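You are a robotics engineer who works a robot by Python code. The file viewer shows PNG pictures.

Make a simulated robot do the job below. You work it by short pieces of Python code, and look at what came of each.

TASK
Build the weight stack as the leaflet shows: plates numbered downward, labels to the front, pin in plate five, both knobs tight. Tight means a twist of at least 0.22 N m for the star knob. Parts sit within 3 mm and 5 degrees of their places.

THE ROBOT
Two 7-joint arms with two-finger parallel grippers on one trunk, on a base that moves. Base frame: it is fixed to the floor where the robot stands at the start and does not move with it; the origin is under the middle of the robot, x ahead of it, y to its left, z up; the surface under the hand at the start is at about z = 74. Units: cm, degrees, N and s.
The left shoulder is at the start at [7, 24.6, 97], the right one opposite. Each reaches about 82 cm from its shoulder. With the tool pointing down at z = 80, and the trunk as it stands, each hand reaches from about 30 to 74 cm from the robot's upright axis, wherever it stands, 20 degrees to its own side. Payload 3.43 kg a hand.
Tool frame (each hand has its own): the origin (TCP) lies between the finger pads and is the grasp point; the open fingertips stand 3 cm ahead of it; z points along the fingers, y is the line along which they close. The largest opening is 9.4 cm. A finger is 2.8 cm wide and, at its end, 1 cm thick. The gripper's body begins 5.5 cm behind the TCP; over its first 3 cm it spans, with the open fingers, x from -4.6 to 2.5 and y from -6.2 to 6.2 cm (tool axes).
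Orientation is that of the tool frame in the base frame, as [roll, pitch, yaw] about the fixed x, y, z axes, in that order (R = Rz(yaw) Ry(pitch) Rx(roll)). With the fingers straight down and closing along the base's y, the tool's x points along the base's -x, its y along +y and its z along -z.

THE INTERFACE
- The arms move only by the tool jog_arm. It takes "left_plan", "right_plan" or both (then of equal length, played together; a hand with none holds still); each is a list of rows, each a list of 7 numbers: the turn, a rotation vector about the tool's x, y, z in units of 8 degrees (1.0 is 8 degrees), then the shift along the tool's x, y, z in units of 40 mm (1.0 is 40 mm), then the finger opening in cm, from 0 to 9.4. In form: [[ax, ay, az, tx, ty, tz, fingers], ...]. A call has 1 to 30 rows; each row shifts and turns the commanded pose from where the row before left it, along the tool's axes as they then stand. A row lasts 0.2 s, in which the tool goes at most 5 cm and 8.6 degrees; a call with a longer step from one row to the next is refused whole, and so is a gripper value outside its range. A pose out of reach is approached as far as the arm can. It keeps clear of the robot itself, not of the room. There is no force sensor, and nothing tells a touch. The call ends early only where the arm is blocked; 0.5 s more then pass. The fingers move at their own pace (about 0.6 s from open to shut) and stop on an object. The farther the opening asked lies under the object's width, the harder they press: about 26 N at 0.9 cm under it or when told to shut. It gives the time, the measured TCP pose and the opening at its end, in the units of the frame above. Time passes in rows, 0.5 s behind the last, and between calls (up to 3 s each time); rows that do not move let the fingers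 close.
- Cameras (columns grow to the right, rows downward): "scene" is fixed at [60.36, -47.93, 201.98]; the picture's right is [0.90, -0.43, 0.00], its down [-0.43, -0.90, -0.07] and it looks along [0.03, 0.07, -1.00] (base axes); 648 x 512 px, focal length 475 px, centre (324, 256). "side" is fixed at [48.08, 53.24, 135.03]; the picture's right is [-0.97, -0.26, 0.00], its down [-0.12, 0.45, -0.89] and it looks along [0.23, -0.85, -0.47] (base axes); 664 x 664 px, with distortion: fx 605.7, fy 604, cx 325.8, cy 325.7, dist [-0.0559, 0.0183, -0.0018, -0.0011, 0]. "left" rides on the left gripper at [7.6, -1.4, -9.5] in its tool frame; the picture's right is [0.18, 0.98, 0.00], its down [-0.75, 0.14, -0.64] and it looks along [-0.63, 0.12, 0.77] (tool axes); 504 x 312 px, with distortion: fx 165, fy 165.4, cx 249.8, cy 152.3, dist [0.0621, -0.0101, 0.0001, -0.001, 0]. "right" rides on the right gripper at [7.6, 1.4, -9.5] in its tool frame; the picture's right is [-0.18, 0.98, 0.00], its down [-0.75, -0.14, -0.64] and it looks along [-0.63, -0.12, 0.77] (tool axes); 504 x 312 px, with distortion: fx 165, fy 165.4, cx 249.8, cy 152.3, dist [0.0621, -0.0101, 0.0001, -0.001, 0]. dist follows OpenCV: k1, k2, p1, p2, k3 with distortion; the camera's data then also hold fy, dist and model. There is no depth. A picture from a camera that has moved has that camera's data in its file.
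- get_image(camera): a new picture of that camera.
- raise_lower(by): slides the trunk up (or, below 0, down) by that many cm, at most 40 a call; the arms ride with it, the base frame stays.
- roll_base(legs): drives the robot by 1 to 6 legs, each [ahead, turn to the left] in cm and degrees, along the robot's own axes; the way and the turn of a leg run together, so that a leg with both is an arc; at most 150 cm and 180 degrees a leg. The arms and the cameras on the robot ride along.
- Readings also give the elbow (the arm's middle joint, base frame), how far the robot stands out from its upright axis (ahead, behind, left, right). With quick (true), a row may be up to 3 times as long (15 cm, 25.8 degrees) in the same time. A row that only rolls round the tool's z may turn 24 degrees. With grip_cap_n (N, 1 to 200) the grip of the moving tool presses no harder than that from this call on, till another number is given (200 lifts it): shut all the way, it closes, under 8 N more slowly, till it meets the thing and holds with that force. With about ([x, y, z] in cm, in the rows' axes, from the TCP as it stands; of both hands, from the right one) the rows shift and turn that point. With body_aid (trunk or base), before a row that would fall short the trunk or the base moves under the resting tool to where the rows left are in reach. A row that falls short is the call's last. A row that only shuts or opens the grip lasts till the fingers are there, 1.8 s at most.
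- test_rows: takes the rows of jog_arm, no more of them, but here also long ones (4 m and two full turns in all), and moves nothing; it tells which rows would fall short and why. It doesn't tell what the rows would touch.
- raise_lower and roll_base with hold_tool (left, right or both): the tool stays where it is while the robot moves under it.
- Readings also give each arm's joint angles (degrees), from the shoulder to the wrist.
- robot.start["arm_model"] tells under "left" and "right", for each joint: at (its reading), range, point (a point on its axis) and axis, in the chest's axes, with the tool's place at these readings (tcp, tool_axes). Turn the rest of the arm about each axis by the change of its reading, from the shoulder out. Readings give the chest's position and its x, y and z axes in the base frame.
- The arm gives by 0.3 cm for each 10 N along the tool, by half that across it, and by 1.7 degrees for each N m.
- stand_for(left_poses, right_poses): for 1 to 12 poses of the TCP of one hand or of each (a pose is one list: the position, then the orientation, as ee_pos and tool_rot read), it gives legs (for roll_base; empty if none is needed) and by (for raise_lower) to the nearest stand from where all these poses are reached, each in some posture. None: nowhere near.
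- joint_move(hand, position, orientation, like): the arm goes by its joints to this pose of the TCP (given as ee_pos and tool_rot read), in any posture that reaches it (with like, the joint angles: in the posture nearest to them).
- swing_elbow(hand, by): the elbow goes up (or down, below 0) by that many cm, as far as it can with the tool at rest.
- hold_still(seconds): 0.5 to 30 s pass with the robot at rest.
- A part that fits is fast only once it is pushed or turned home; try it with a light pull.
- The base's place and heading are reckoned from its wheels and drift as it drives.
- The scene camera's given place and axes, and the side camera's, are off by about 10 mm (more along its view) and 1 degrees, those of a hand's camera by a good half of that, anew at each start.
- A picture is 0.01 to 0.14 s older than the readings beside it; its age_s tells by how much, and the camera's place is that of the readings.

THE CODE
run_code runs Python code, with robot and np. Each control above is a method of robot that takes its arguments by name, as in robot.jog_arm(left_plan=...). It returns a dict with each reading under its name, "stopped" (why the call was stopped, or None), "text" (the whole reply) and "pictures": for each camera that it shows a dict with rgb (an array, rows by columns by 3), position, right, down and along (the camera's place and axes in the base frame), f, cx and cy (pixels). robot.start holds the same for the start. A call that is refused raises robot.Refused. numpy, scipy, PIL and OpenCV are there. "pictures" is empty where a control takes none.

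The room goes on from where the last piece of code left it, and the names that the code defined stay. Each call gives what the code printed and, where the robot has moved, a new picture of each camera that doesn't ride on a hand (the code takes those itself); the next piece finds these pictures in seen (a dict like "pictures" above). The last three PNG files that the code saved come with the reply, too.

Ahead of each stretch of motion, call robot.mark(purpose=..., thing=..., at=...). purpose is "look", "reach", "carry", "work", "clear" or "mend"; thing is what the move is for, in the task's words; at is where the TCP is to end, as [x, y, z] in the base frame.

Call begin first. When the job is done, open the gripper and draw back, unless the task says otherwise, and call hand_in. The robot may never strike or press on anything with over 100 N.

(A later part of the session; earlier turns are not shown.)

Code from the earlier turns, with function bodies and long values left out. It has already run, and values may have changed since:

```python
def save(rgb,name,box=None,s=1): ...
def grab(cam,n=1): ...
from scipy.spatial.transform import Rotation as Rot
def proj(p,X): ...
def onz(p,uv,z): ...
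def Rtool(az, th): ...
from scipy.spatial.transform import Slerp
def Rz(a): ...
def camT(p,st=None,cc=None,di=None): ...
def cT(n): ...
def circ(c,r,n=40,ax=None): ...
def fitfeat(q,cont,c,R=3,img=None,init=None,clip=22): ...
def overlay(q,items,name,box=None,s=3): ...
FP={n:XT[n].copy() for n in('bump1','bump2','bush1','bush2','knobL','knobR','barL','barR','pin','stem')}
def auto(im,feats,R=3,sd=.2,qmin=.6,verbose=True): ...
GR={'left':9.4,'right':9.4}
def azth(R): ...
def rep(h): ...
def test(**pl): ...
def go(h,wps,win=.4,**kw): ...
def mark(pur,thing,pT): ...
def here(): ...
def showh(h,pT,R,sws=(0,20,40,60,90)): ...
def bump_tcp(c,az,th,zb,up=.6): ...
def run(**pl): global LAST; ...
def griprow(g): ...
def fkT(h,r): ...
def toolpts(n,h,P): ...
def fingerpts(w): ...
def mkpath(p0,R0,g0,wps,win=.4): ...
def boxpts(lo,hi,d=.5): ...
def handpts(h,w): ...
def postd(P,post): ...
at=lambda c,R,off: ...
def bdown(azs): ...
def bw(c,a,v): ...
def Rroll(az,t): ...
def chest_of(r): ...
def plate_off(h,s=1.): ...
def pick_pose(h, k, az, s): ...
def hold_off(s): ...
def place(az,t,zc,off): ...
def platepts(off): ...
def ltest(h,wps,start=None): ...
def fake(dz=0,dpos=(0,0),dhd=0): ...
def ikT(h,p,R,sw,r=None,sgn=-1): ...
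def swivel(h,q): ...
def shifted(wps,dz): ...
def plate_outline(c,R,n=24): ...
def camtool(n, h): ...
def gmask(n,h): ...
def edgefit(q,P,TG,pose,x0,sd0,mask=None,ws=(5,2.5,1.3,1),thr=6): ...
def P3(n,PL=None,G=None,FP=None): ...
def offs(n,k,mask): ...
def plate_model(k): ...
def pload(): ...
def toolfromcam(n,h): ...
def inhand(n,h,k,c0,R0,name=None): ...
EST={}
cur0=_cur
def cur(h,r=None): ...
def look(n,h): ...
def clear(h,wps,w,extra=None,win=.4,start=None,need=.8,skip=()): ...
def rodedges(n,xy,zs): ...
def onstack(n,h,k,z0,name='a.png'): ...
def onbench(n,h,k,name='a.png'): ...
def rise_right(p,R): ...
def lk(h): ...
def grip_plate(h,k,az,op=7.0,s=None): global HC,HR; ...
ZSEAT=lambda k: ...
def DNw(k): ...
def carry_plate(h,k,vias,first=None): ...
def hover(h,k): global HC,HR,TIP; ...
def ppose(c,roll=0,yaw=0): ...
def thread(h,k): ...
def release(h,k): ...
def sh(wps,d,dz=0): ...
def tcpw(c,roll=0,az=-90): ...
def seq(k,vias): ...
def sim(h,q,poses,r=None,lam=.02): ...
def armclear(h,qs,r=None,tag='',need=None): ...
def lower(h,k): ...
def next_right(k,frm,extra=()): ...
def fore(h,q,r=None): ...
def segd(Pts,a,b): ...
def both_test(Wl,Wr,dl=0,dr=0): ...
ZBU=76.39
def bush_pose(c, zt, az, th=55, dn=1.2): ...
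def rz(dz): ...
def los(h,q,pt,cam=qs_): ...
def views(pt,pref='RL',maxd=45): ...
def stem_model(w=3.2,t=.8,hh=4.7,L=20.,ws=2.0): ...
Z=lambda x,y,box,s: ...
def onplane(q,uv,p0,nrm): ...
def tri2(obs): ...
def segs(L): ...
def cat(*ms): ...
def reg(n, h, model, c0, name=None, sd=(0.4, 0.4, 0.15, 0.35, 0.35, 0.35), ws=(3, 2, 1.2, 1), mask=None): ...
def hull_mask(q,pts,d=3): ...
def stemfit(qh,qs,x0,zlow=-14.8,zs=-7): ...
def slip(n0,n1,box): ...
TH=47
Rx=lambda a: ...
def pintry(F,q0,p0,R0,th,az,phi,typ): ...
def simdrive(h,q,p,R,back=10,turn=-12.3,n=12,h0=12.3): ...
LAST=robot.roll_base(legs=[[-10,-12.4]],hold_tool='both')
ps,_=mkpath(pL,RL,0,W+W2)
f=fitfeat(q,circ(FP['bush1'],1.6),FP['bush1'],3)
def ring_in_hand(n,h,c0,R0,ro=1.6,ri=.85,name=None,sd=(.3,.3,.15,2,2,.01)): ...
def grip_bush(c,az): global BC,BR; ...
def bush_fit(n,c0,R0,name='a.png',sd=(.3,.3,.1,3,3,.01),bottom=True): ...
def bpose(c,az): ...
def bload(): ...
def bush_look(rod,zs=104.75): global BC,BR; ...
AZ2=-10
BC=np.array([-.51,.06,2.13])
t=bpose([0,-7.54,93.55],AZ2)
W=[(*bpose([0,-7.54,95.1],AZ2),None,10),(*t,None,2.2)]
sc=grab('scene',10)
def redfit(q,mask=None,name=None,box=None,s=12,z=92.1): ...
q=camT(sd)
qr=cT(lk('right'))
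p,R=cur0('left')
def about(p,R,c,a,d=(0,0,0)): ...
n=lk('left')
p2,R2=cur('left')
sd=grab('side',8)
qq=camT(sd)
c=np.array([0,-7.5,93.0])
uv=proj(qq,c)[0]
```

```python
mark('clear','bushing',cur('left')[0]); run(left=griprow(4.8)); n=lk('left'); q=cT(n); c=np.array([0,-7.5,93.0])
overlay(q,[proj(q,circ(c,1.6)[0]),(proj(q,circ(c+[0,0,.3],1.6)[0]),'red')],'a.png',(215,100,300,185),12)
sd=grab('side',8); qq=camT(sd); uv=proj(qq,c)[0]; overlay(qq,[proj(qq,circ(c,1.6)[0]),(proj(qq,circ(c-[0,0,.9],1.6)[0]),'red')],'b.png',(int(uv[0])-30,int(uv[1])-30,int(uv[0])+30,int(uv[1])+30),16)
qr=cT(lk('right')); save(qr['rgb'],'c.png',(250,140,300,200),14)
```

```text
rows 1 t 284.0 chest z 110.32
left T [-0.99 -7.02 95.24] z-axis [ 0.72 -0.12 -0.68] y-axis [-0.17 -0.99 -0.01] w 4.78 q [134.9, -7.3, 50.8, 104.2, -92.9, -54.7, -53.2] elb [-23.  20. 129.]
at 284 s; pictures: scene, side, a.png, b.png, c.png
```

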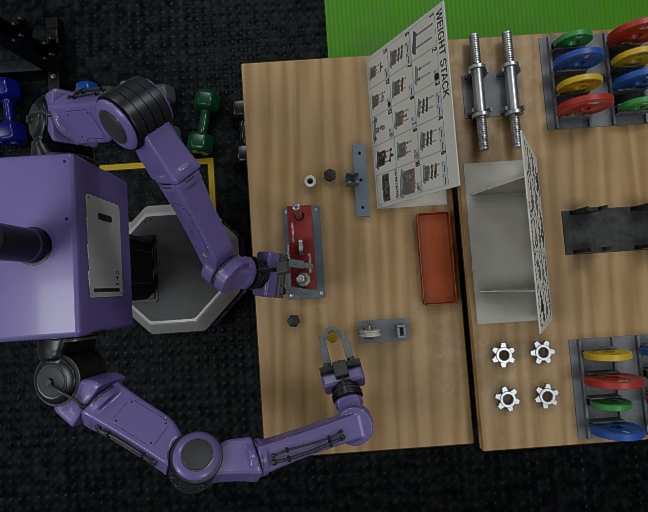

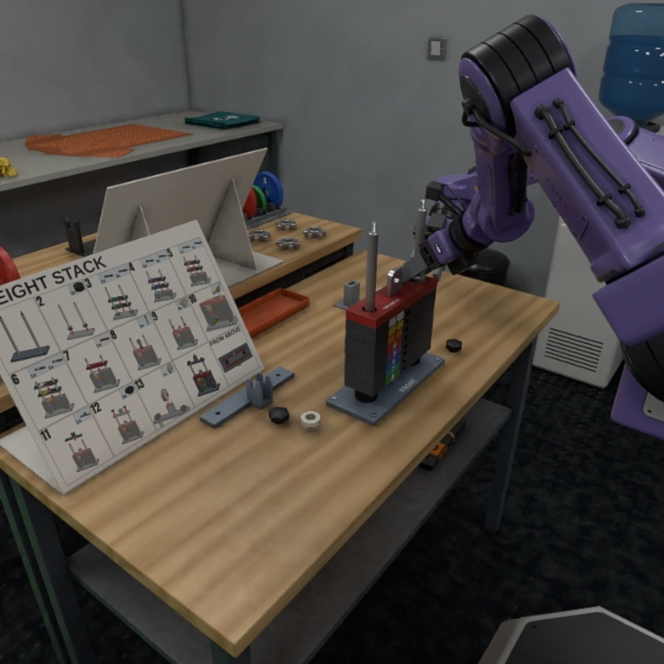

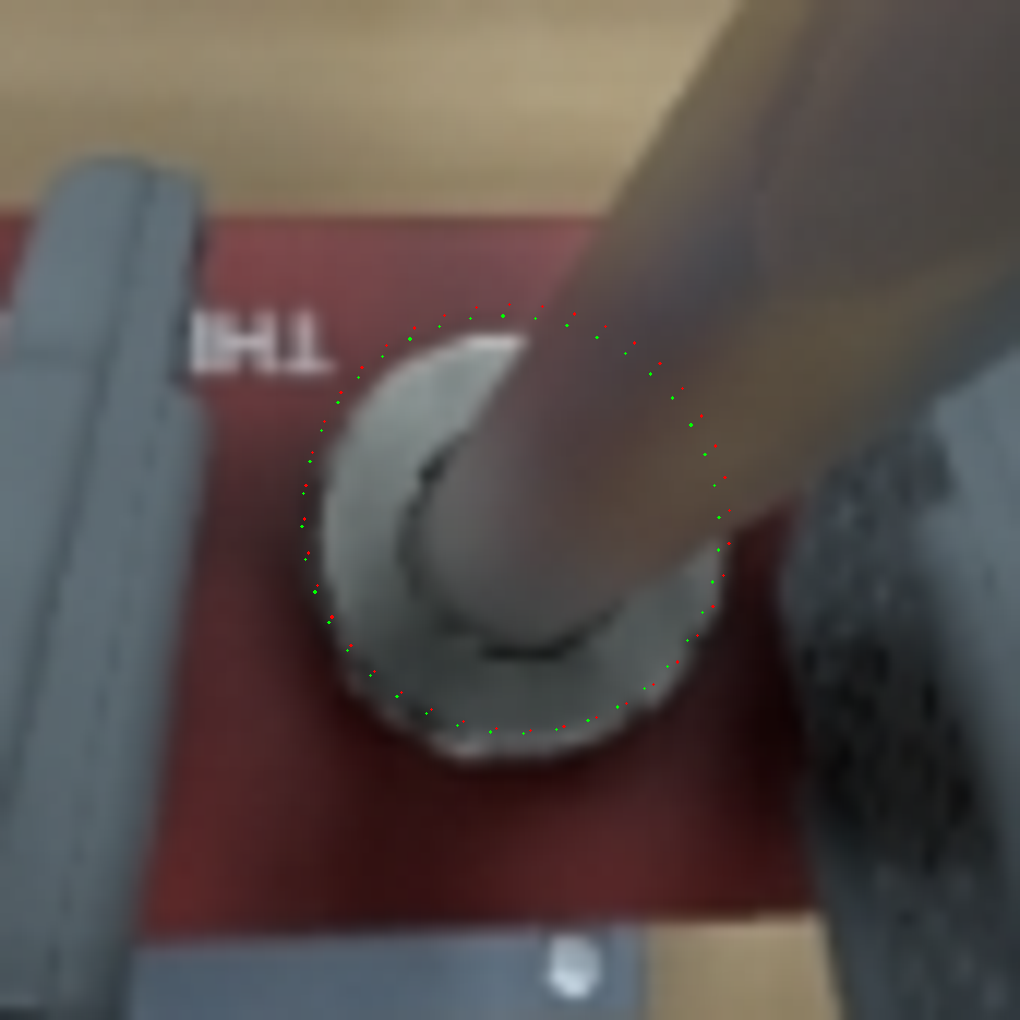

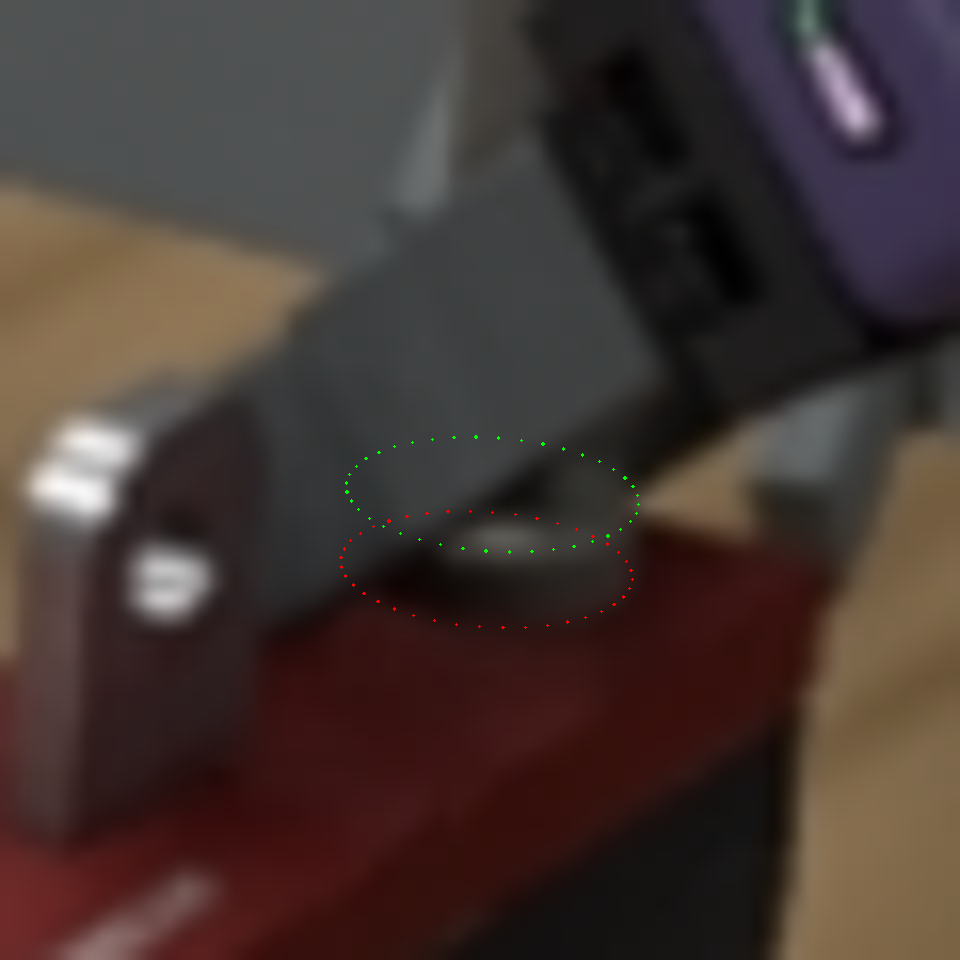

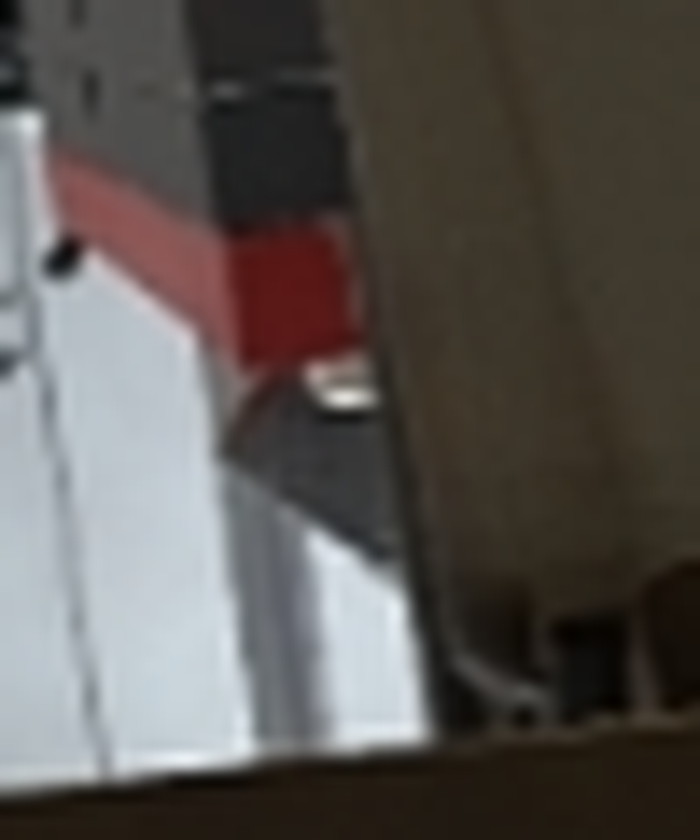

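```python
p,R=cur('left'); AZB=8; pb,Rb=bush_pose(FP['bush2'],ZBU,AZB,TH,1.3)
W=[(p+[-1.2,.2,1.6],R,None,10),(np.array([-6.8,-5.5,97.8]),R,None,18),(np.array([-7,9,96]),Rtool(12,42),None,22),(np.array([-3.5,17.5,91]),Rtool(12,44),None,22),(pb+[0,0,3],Rb,None,16)]
def stackclear(h,W,w,extra=None,top=92.1):
    p,R=cur(h); ps,_=mkpath(p,R,0,W); hp=handpts(h,w); best={}
    if extra is not None: hp['load']=extra
    for i,(p1,R1) in enumerate(ps):
        for t in(.5,1):
            pm=p+(p1-p)*t; Rm=Slerp([0,1],Rot.from_matrix([R,R1]))(t).as_matrix()
            for k,P in hp.items():
                X=P@Rm.T+pm; d=np.linalg.norm(np.maximum(np.c_[abs(X[:,0])-2.95,abs(X[:,1])-10.05,X[:,2]-top],0),axis=1).min()
                if d<best.get(k,(3,))[0]: best[k]=(round(float(d),2),i)
        p,R=p1,R1
    print('stack clearance',best)
clear('left',W,4.8,need=.8); stackclear('left',W,4.8); ps,_=mkpath(p,R,0,W); armclear('left',sim('left',LAST['left_joint angles'],ps)); assert ltest('left',W)
mark('reach','bushing',pb); go('left',W); n=lk('left'); auto(n,['bush2']); q=cT(n)
f=fitfeat(q,circ(FP['bush2'],1.6),FP['bush2'],3); cb=onz(q,f['uv'],ZBU)[0]; print(cb,f['dr']); overlay(q,[f['cont']],'a.png',(170,50,370,200),7)
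```

```text
clearance {'fingers-rodR': (1.11, 2), 'fingers-stem': (0.69, 3), 'body-rodR': (2.75, 0), 'camera-rodR': (1.79, 0), 'fingers-rodL': (1.58, 7)}
Traceback (most recent call last):
  File "code128", line 14, in <module>
    clear('left',W,4.8,need=.8); stackclear('left',W,4.8); ps,_=mkpath(p,R,0,W); armclear('left',sim('left',LAST['left_joint angles'],ps)); assert ltest('left',W)
    ~~~~~^^^^^^^^^^^^^^^^^^^^^^
  File "code43", line 26, in clear
    if bad: raise RuntimeError('too close: %s'%bad)
            ^^^^^^^^^^^^^^^^^^^^^^^^^^^^^^^^^^^^^^^
RuntimeError: too close: ['fingers-stem']
at 284 s; pictures: none, as the robot has not moved
```

```python
W=[(p+[-1.2,.1,1.6],R,None,10),(np.array([-7.8,-6.3,97.8]),R,None,18),(np.array([-7.6,9,96]),Rtool(14,42),None,22),(np.array([-3.5,17.5,91]),Rtool(12,44),None,22),(pb+[0,0,3],Rb,None,16)]
clear('left',W,4.8,need=.8); stackclear('left',W,4.8); ps,_=mkpath(p,R,0,W); armclear('left',sim('left',LAST['left_joint angles'],ps)); assert ltest('left',W)
mark('reach','bushing',pb); go('left',W); n=lk('left'); auto(n,['bush2']); q=cT(n)
f=fitfeat(q,circ(FP['bush2'],1.6),FP['bush2'],3); cb=onz(q,f['uv'],ZBU)[0]; print(cb,f['dr']); overlay(q,[f['cont']],'a.png',(170,50,370,200),7)
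```

```text
clearance {'fingers-rodR': (1.35, 0), 'fingers-stem': (1.02, 0), 'body-rodR': (2.75, 0), 'camera-rodR': (1.78, 0), 'fingers-rodL': (2.01, 8)}
stack clearance {'fingers': (0.16, 8), 'body': (2.57, 11)}
 arm {} joint margin [ 20.  16.  92.  12.  33. 103. 119.] end q [ 122.   15.   24.  117. -131.  -58.  -24.] elb [-20.  32. 123.]
left every row is in reach
!! ['stopped in row 12 (left hand): the arm was blocked; the commanded pose is now the measured one']
left T [-4.24 15.05 92.56] z-axis [ 0.7   0.06 -0.71] y-axis [ 0.16 -0.98  0.07] w 5.39 q [145.6, 16.2, 32.9, 133.9, -107.8, -57.1, -30.7] elb [-27.  33. 132.]
Traceback (most recent call last):
  File "code129", line 3, in <module>
    mark('reach','bushing',pb); go('left',W); n=lk('left'); auto(n,['bush2']); q=cT(n)
                                ~~^^^^^^^^^^
  File "code14", line 55, in go
    return run(**{h:rows},**kw)
  File "code17", line 14, in run
    raise RuntimeError('STOPPED %s'%LAST['stopped'])
RuntimeError: STOPPED stopped in row 12 (left hand): the arm was blocked; the commanded pose is now the measured one
at 287 s; pictures: scene, side
```

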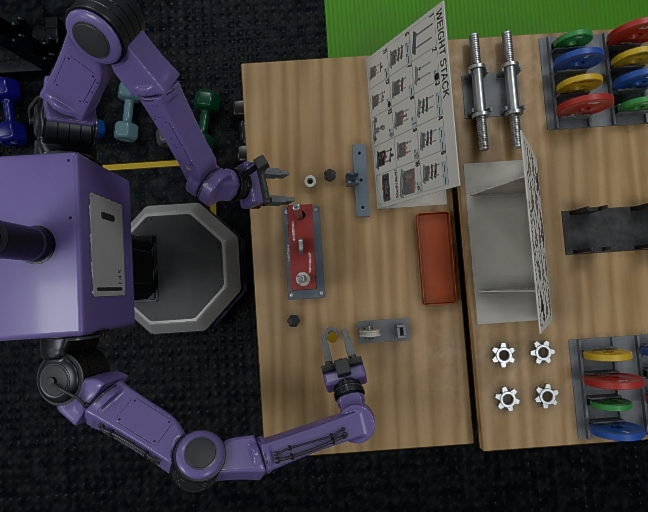

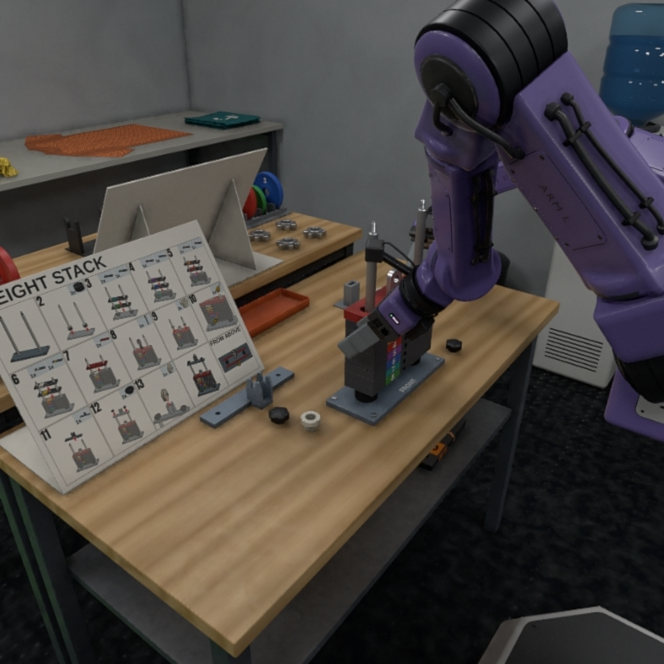

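```python
print(LAST['text']); EST.clear()
nL=lk('left'); save(cT(nL)['rgb'],'a.png',None,3)
sc=grab('scene',10); qq=camT(sc); redfit(qq); overlay(qq,[(proj(qq,circ(np.array([0,s*7.5,104.75]),.8)[0]),'cyan') for s in(1,-1)]+[(proj(qq,np.array([P3(k) for k in('scrFL','scrFR','scrBL','scrBR')])),'red')],'b.png',(230,150,350,310),9)
nR=lk('right'); q=cT(nR); overlay(q,[proj(q,circ(np.array([5.9,-22.5,82.62]),1.2)[0]),proj(q,circ(np.array([5.9,-22.5,80.1]),1.1)[0])],'c.png'); rep('right')
```

```text
clock: 286.6
left_ee_pos: [61.82, -23.76, 92.56]
left_tool_rot: [174.6, -44.3, -9.5]
left_width: 5.39
left_joint angles: [145.6, 16.2, 32.9, 133.9, -107.8, -57.1, -30.7]
left_elbow: [47.79, 1.19, 131.87]
right_ee_pos: [57.64, -63.25, 88.07]
right_tool_rot: [179.1, 54.7, -102.6]
right_width: 4.21
right_joint angles: [101.0, 39.5, 43.5, 57.4, 26.0, -93.1, -86.4]
right_elbow: [25.22, -67.93, 112.32]
left joints allow a turn about the tool's z of: [160.0, -210.0]
trunk travel left (down, up): [-68.4, 15.6]
robot x, y, heading: [12.24, -18.03, -22.4]
stands out: [66.5, 27.2, 39.2, 48.3]
chest position: [13.26, -17.55, 110.42]
chest axes: [[0.9241, -0.3822, -0.0048], [0.3821, 0.9241, -0.0083], [0.0076, 0.0058, 1.0]]
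stopped in row 12 (left hand): the arm was blocked; the commanded pose is now the measured one
red plate [ 0.09 -0.07 -0.32] (93, 0.35)
right T [  6.92 -23.04  88.06] z-axis [-0.15  0.8  -0.58] y-axis [-0.98 -0.18  0.01] w 4.21 q [101.0, 39.5, 43.5, 57.4, 26.0, -93.1, -86.4] elb [-21. -40. 112.]
at 287 s; pictures: a.png, b.png, c.png
```

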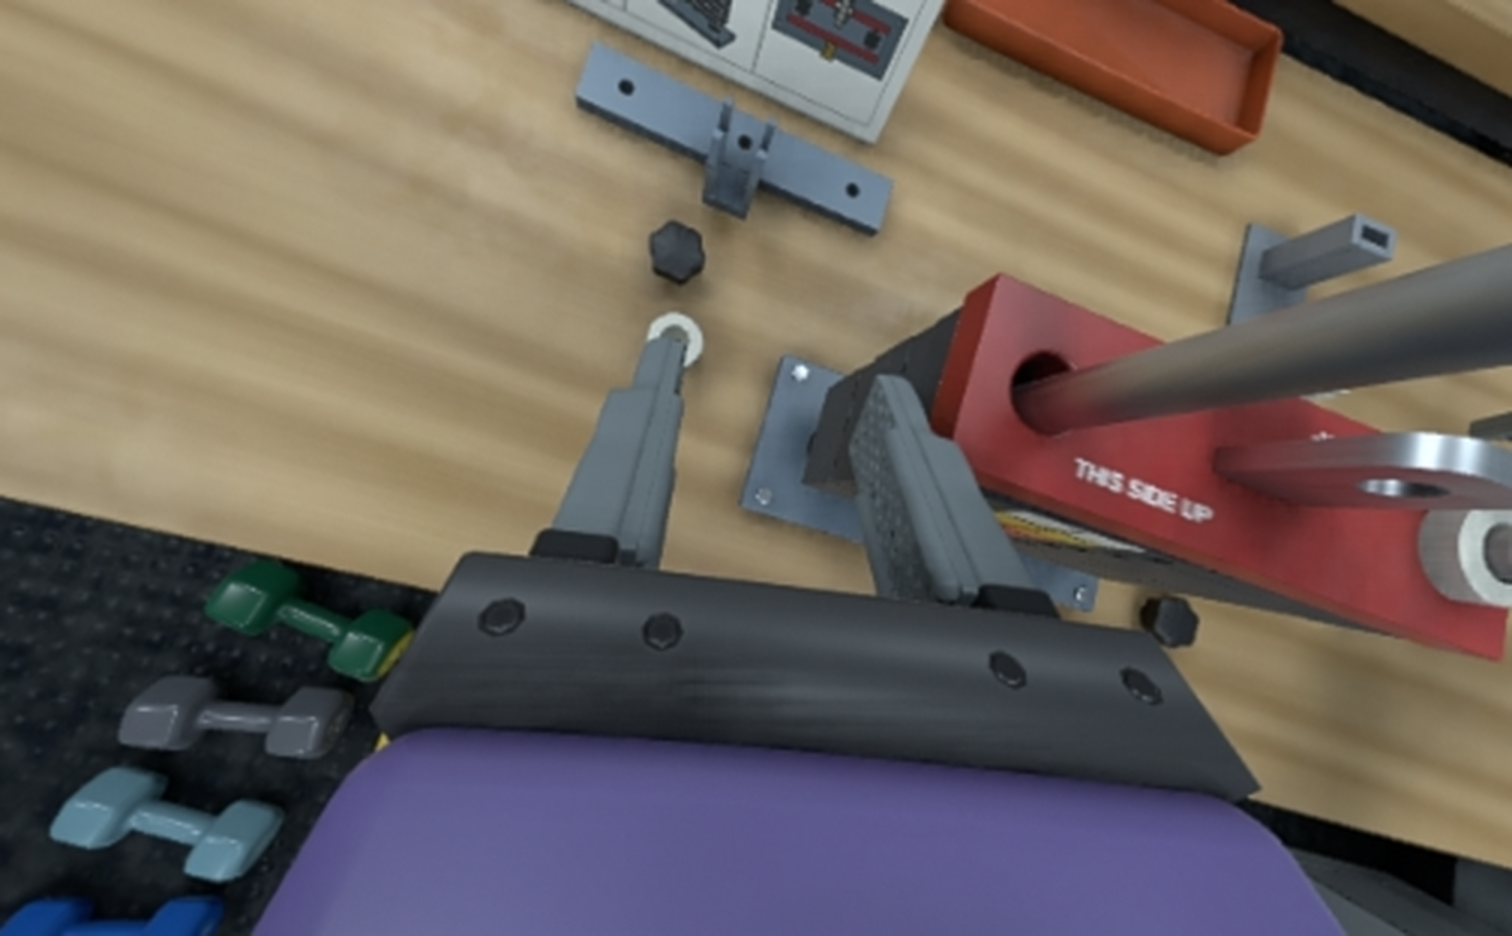

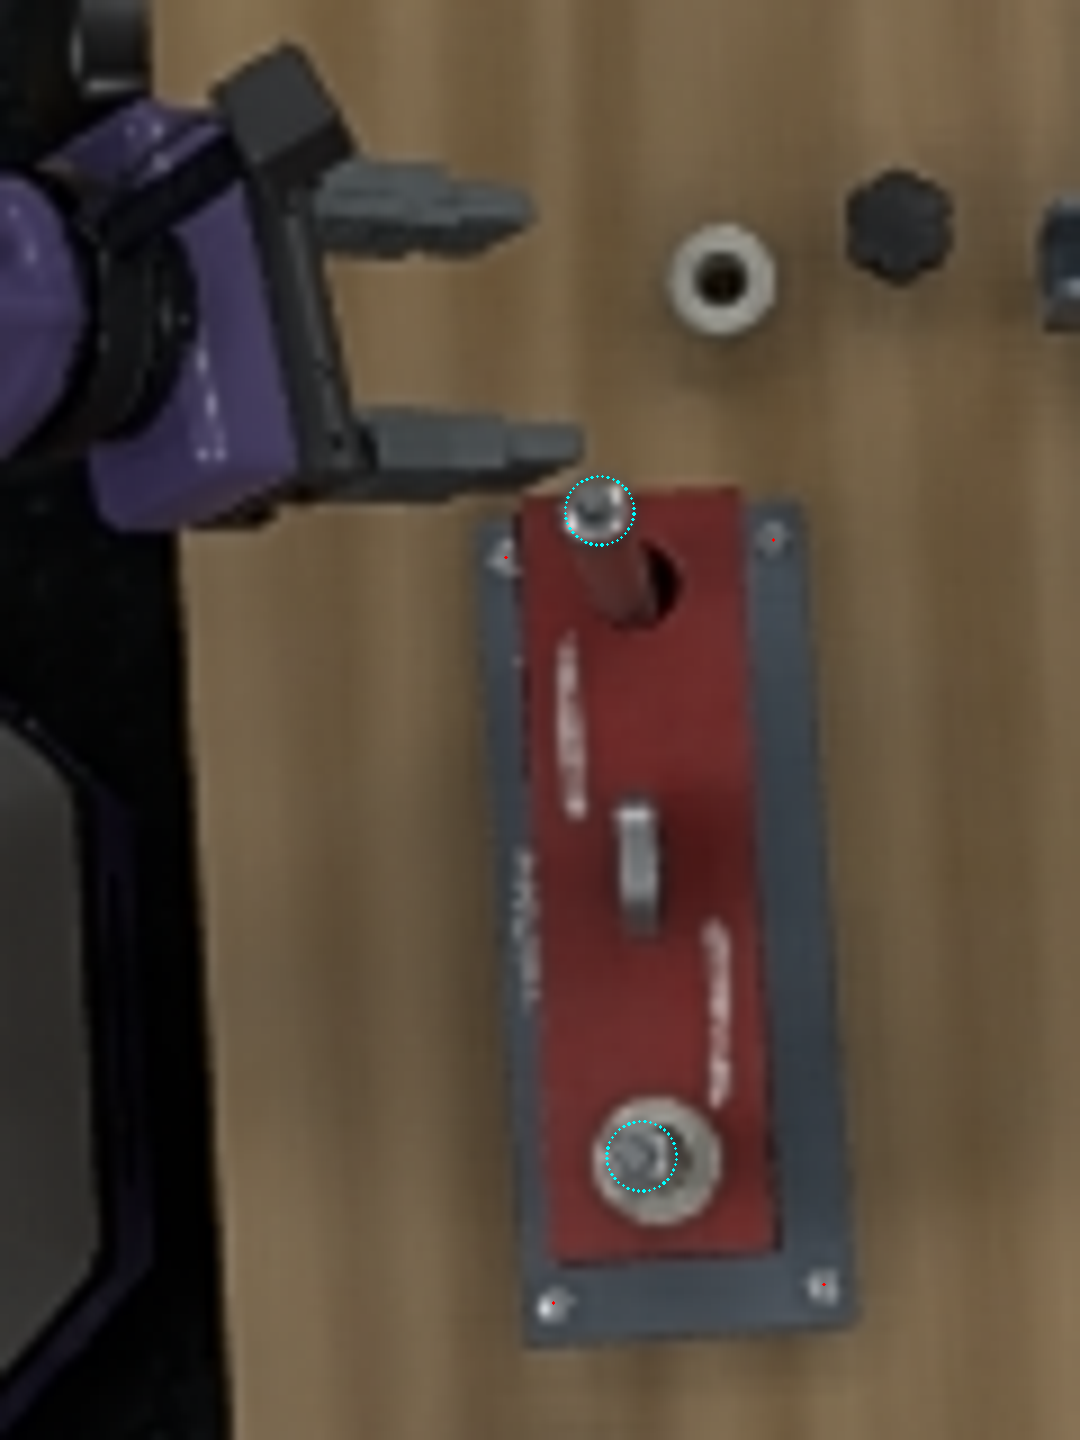

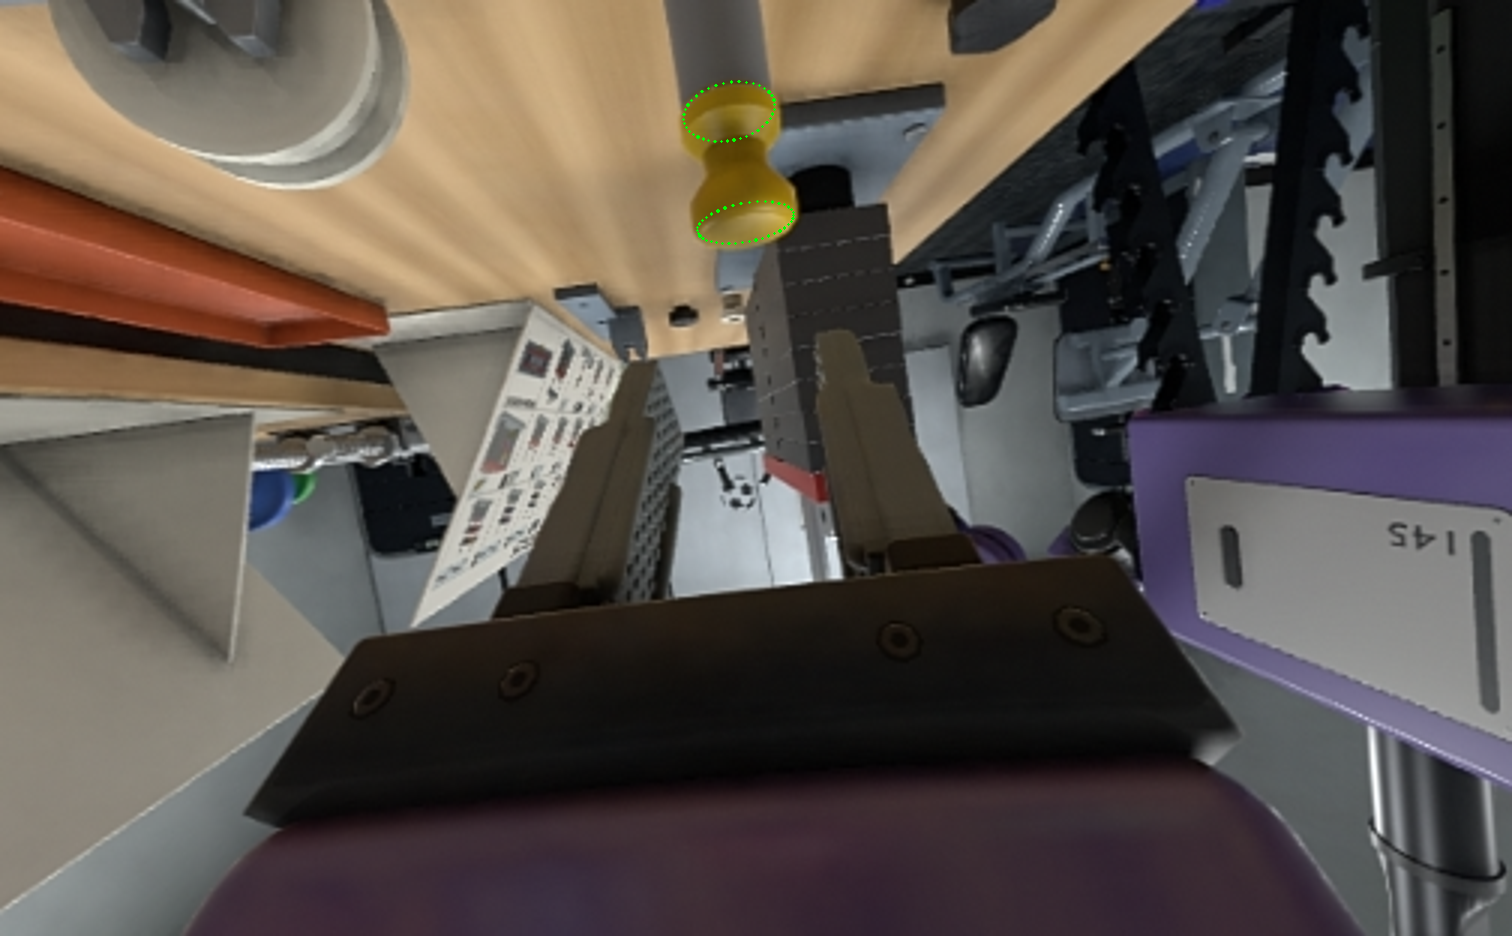

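```python
r=robot.get_image(camera='left'); print(r['text'][:1500])
print(toolfromcam(nL,'left'), cur0('left')[0], cur0('right')[0])
sd=grab('side',10); save(sd['rgb'],'a.png',(320,230,460,400),8); save(cT(nL)['rgb'],'b.png',(260,80,400,220),9)
```

```text
taken
(array([-4.39, 14.96, 92.49]), array([[ 0.7 ,  0.16,  0.7 ],
       [ 0.16, -0.98,  0.06],
       [ 0.7 ,  0.07, -0.71]])) [-4.24 15.05 92.56] [  6.99 -23.04  88.07]
at 287 s; pictures: a.png, b.png
```

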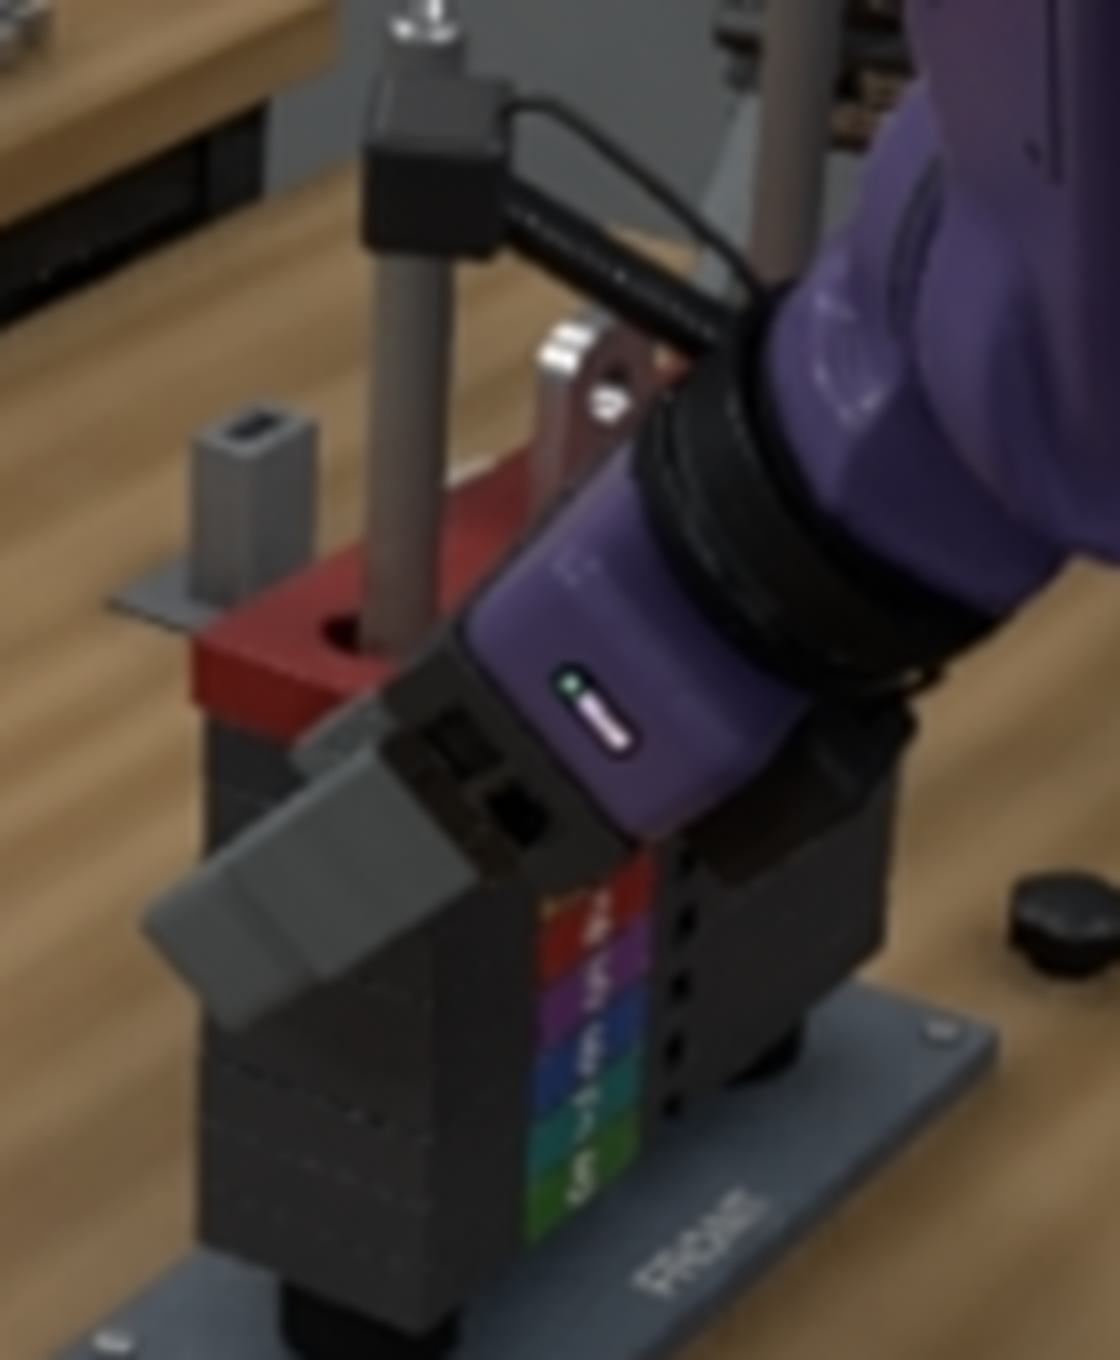

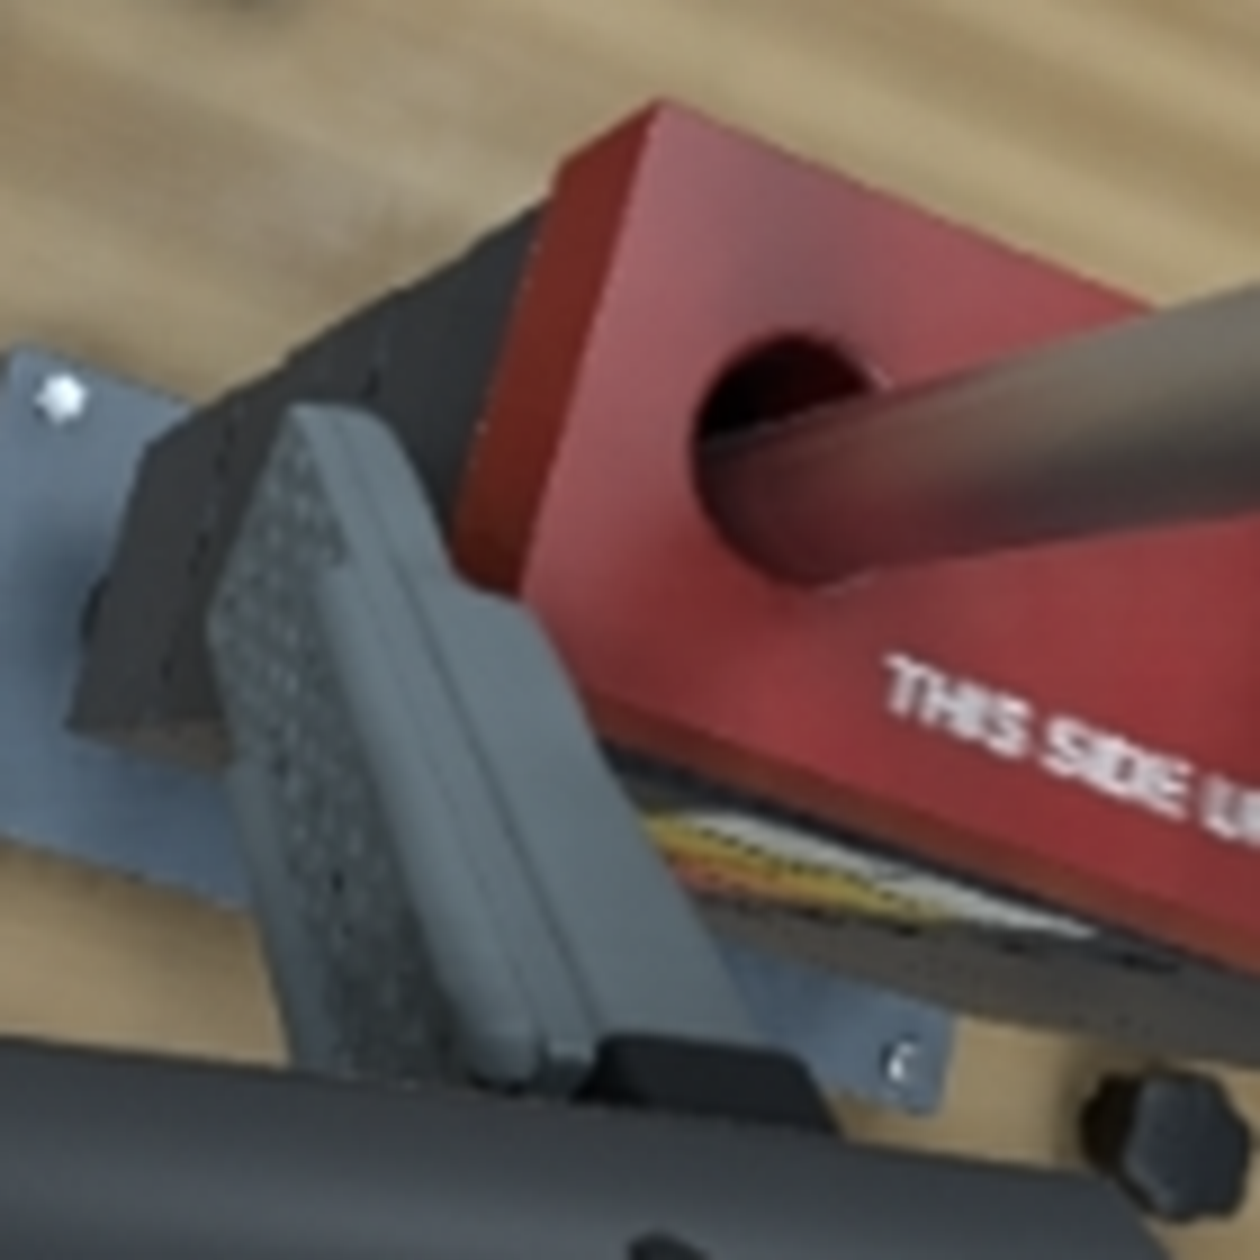

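```python
EST.clear(); p,R=cur('left'); GR['left']=5.4
t=p+[-.2,3.2,.8]; mark('mend','top plate',t); go('left',[(t,Rtool(4,45),None,5)]); print(LAST['chest position'],LAST['chest axes'],LAST['robot x, y, heading']); rep('right')
nL=lk('left'); ov=auto(nL,['bush2','barL','barR'],R=6); overlay(cT(nL),ov,'a.png')
nR=lk('right'); q=cT(nR); overlay(q,[proj(q,circ(np.array([5.9,-22.5,82.62]),1.2)[0]),proj(q,circ(np.array([5.9,-22.5,80.1]),1.1)[0])],'c.png',(150,0,350,140),6)
```

```text
rows 6 t 288.2 chest z 110.47
left T [-4.88 17.27 93.95] z-axis [ 0.7   0.06 -0.71] y-axis [ 0.07 -1.   -0.02] w 5.39 q [150.3, 20.3, 27.7, 137.2, -111.4, -53.7, -39.9] elb [-29.  35. 133.]
[12.49, -18.14, 110.47] [[0.9228, -0.3852, -0.0003], [0.3852, 0.9228, -0.0002], [0.0004, 0.0001, 1.0]] [12.64, -18.09, -22.5]
right T [  6.29 -24.11  88.11] z-axis [-0.14  0.81 -0.57] y-axis [-0.98 -0.17  0.  ] w 4.21 q [100.8, 39.6, 43.5, 57.2, 26.0, -93.3, -86.5] elb [-22. -40. 113.]
L89 bush2[-0.   0.7]r-0.1q0.9 barL[-0.1  0.8]r-0.4q1.0 barR[-0.2  0.6]r-0.3q1.0
at 288 s; pictures: scene, side, a.png, c.png
```

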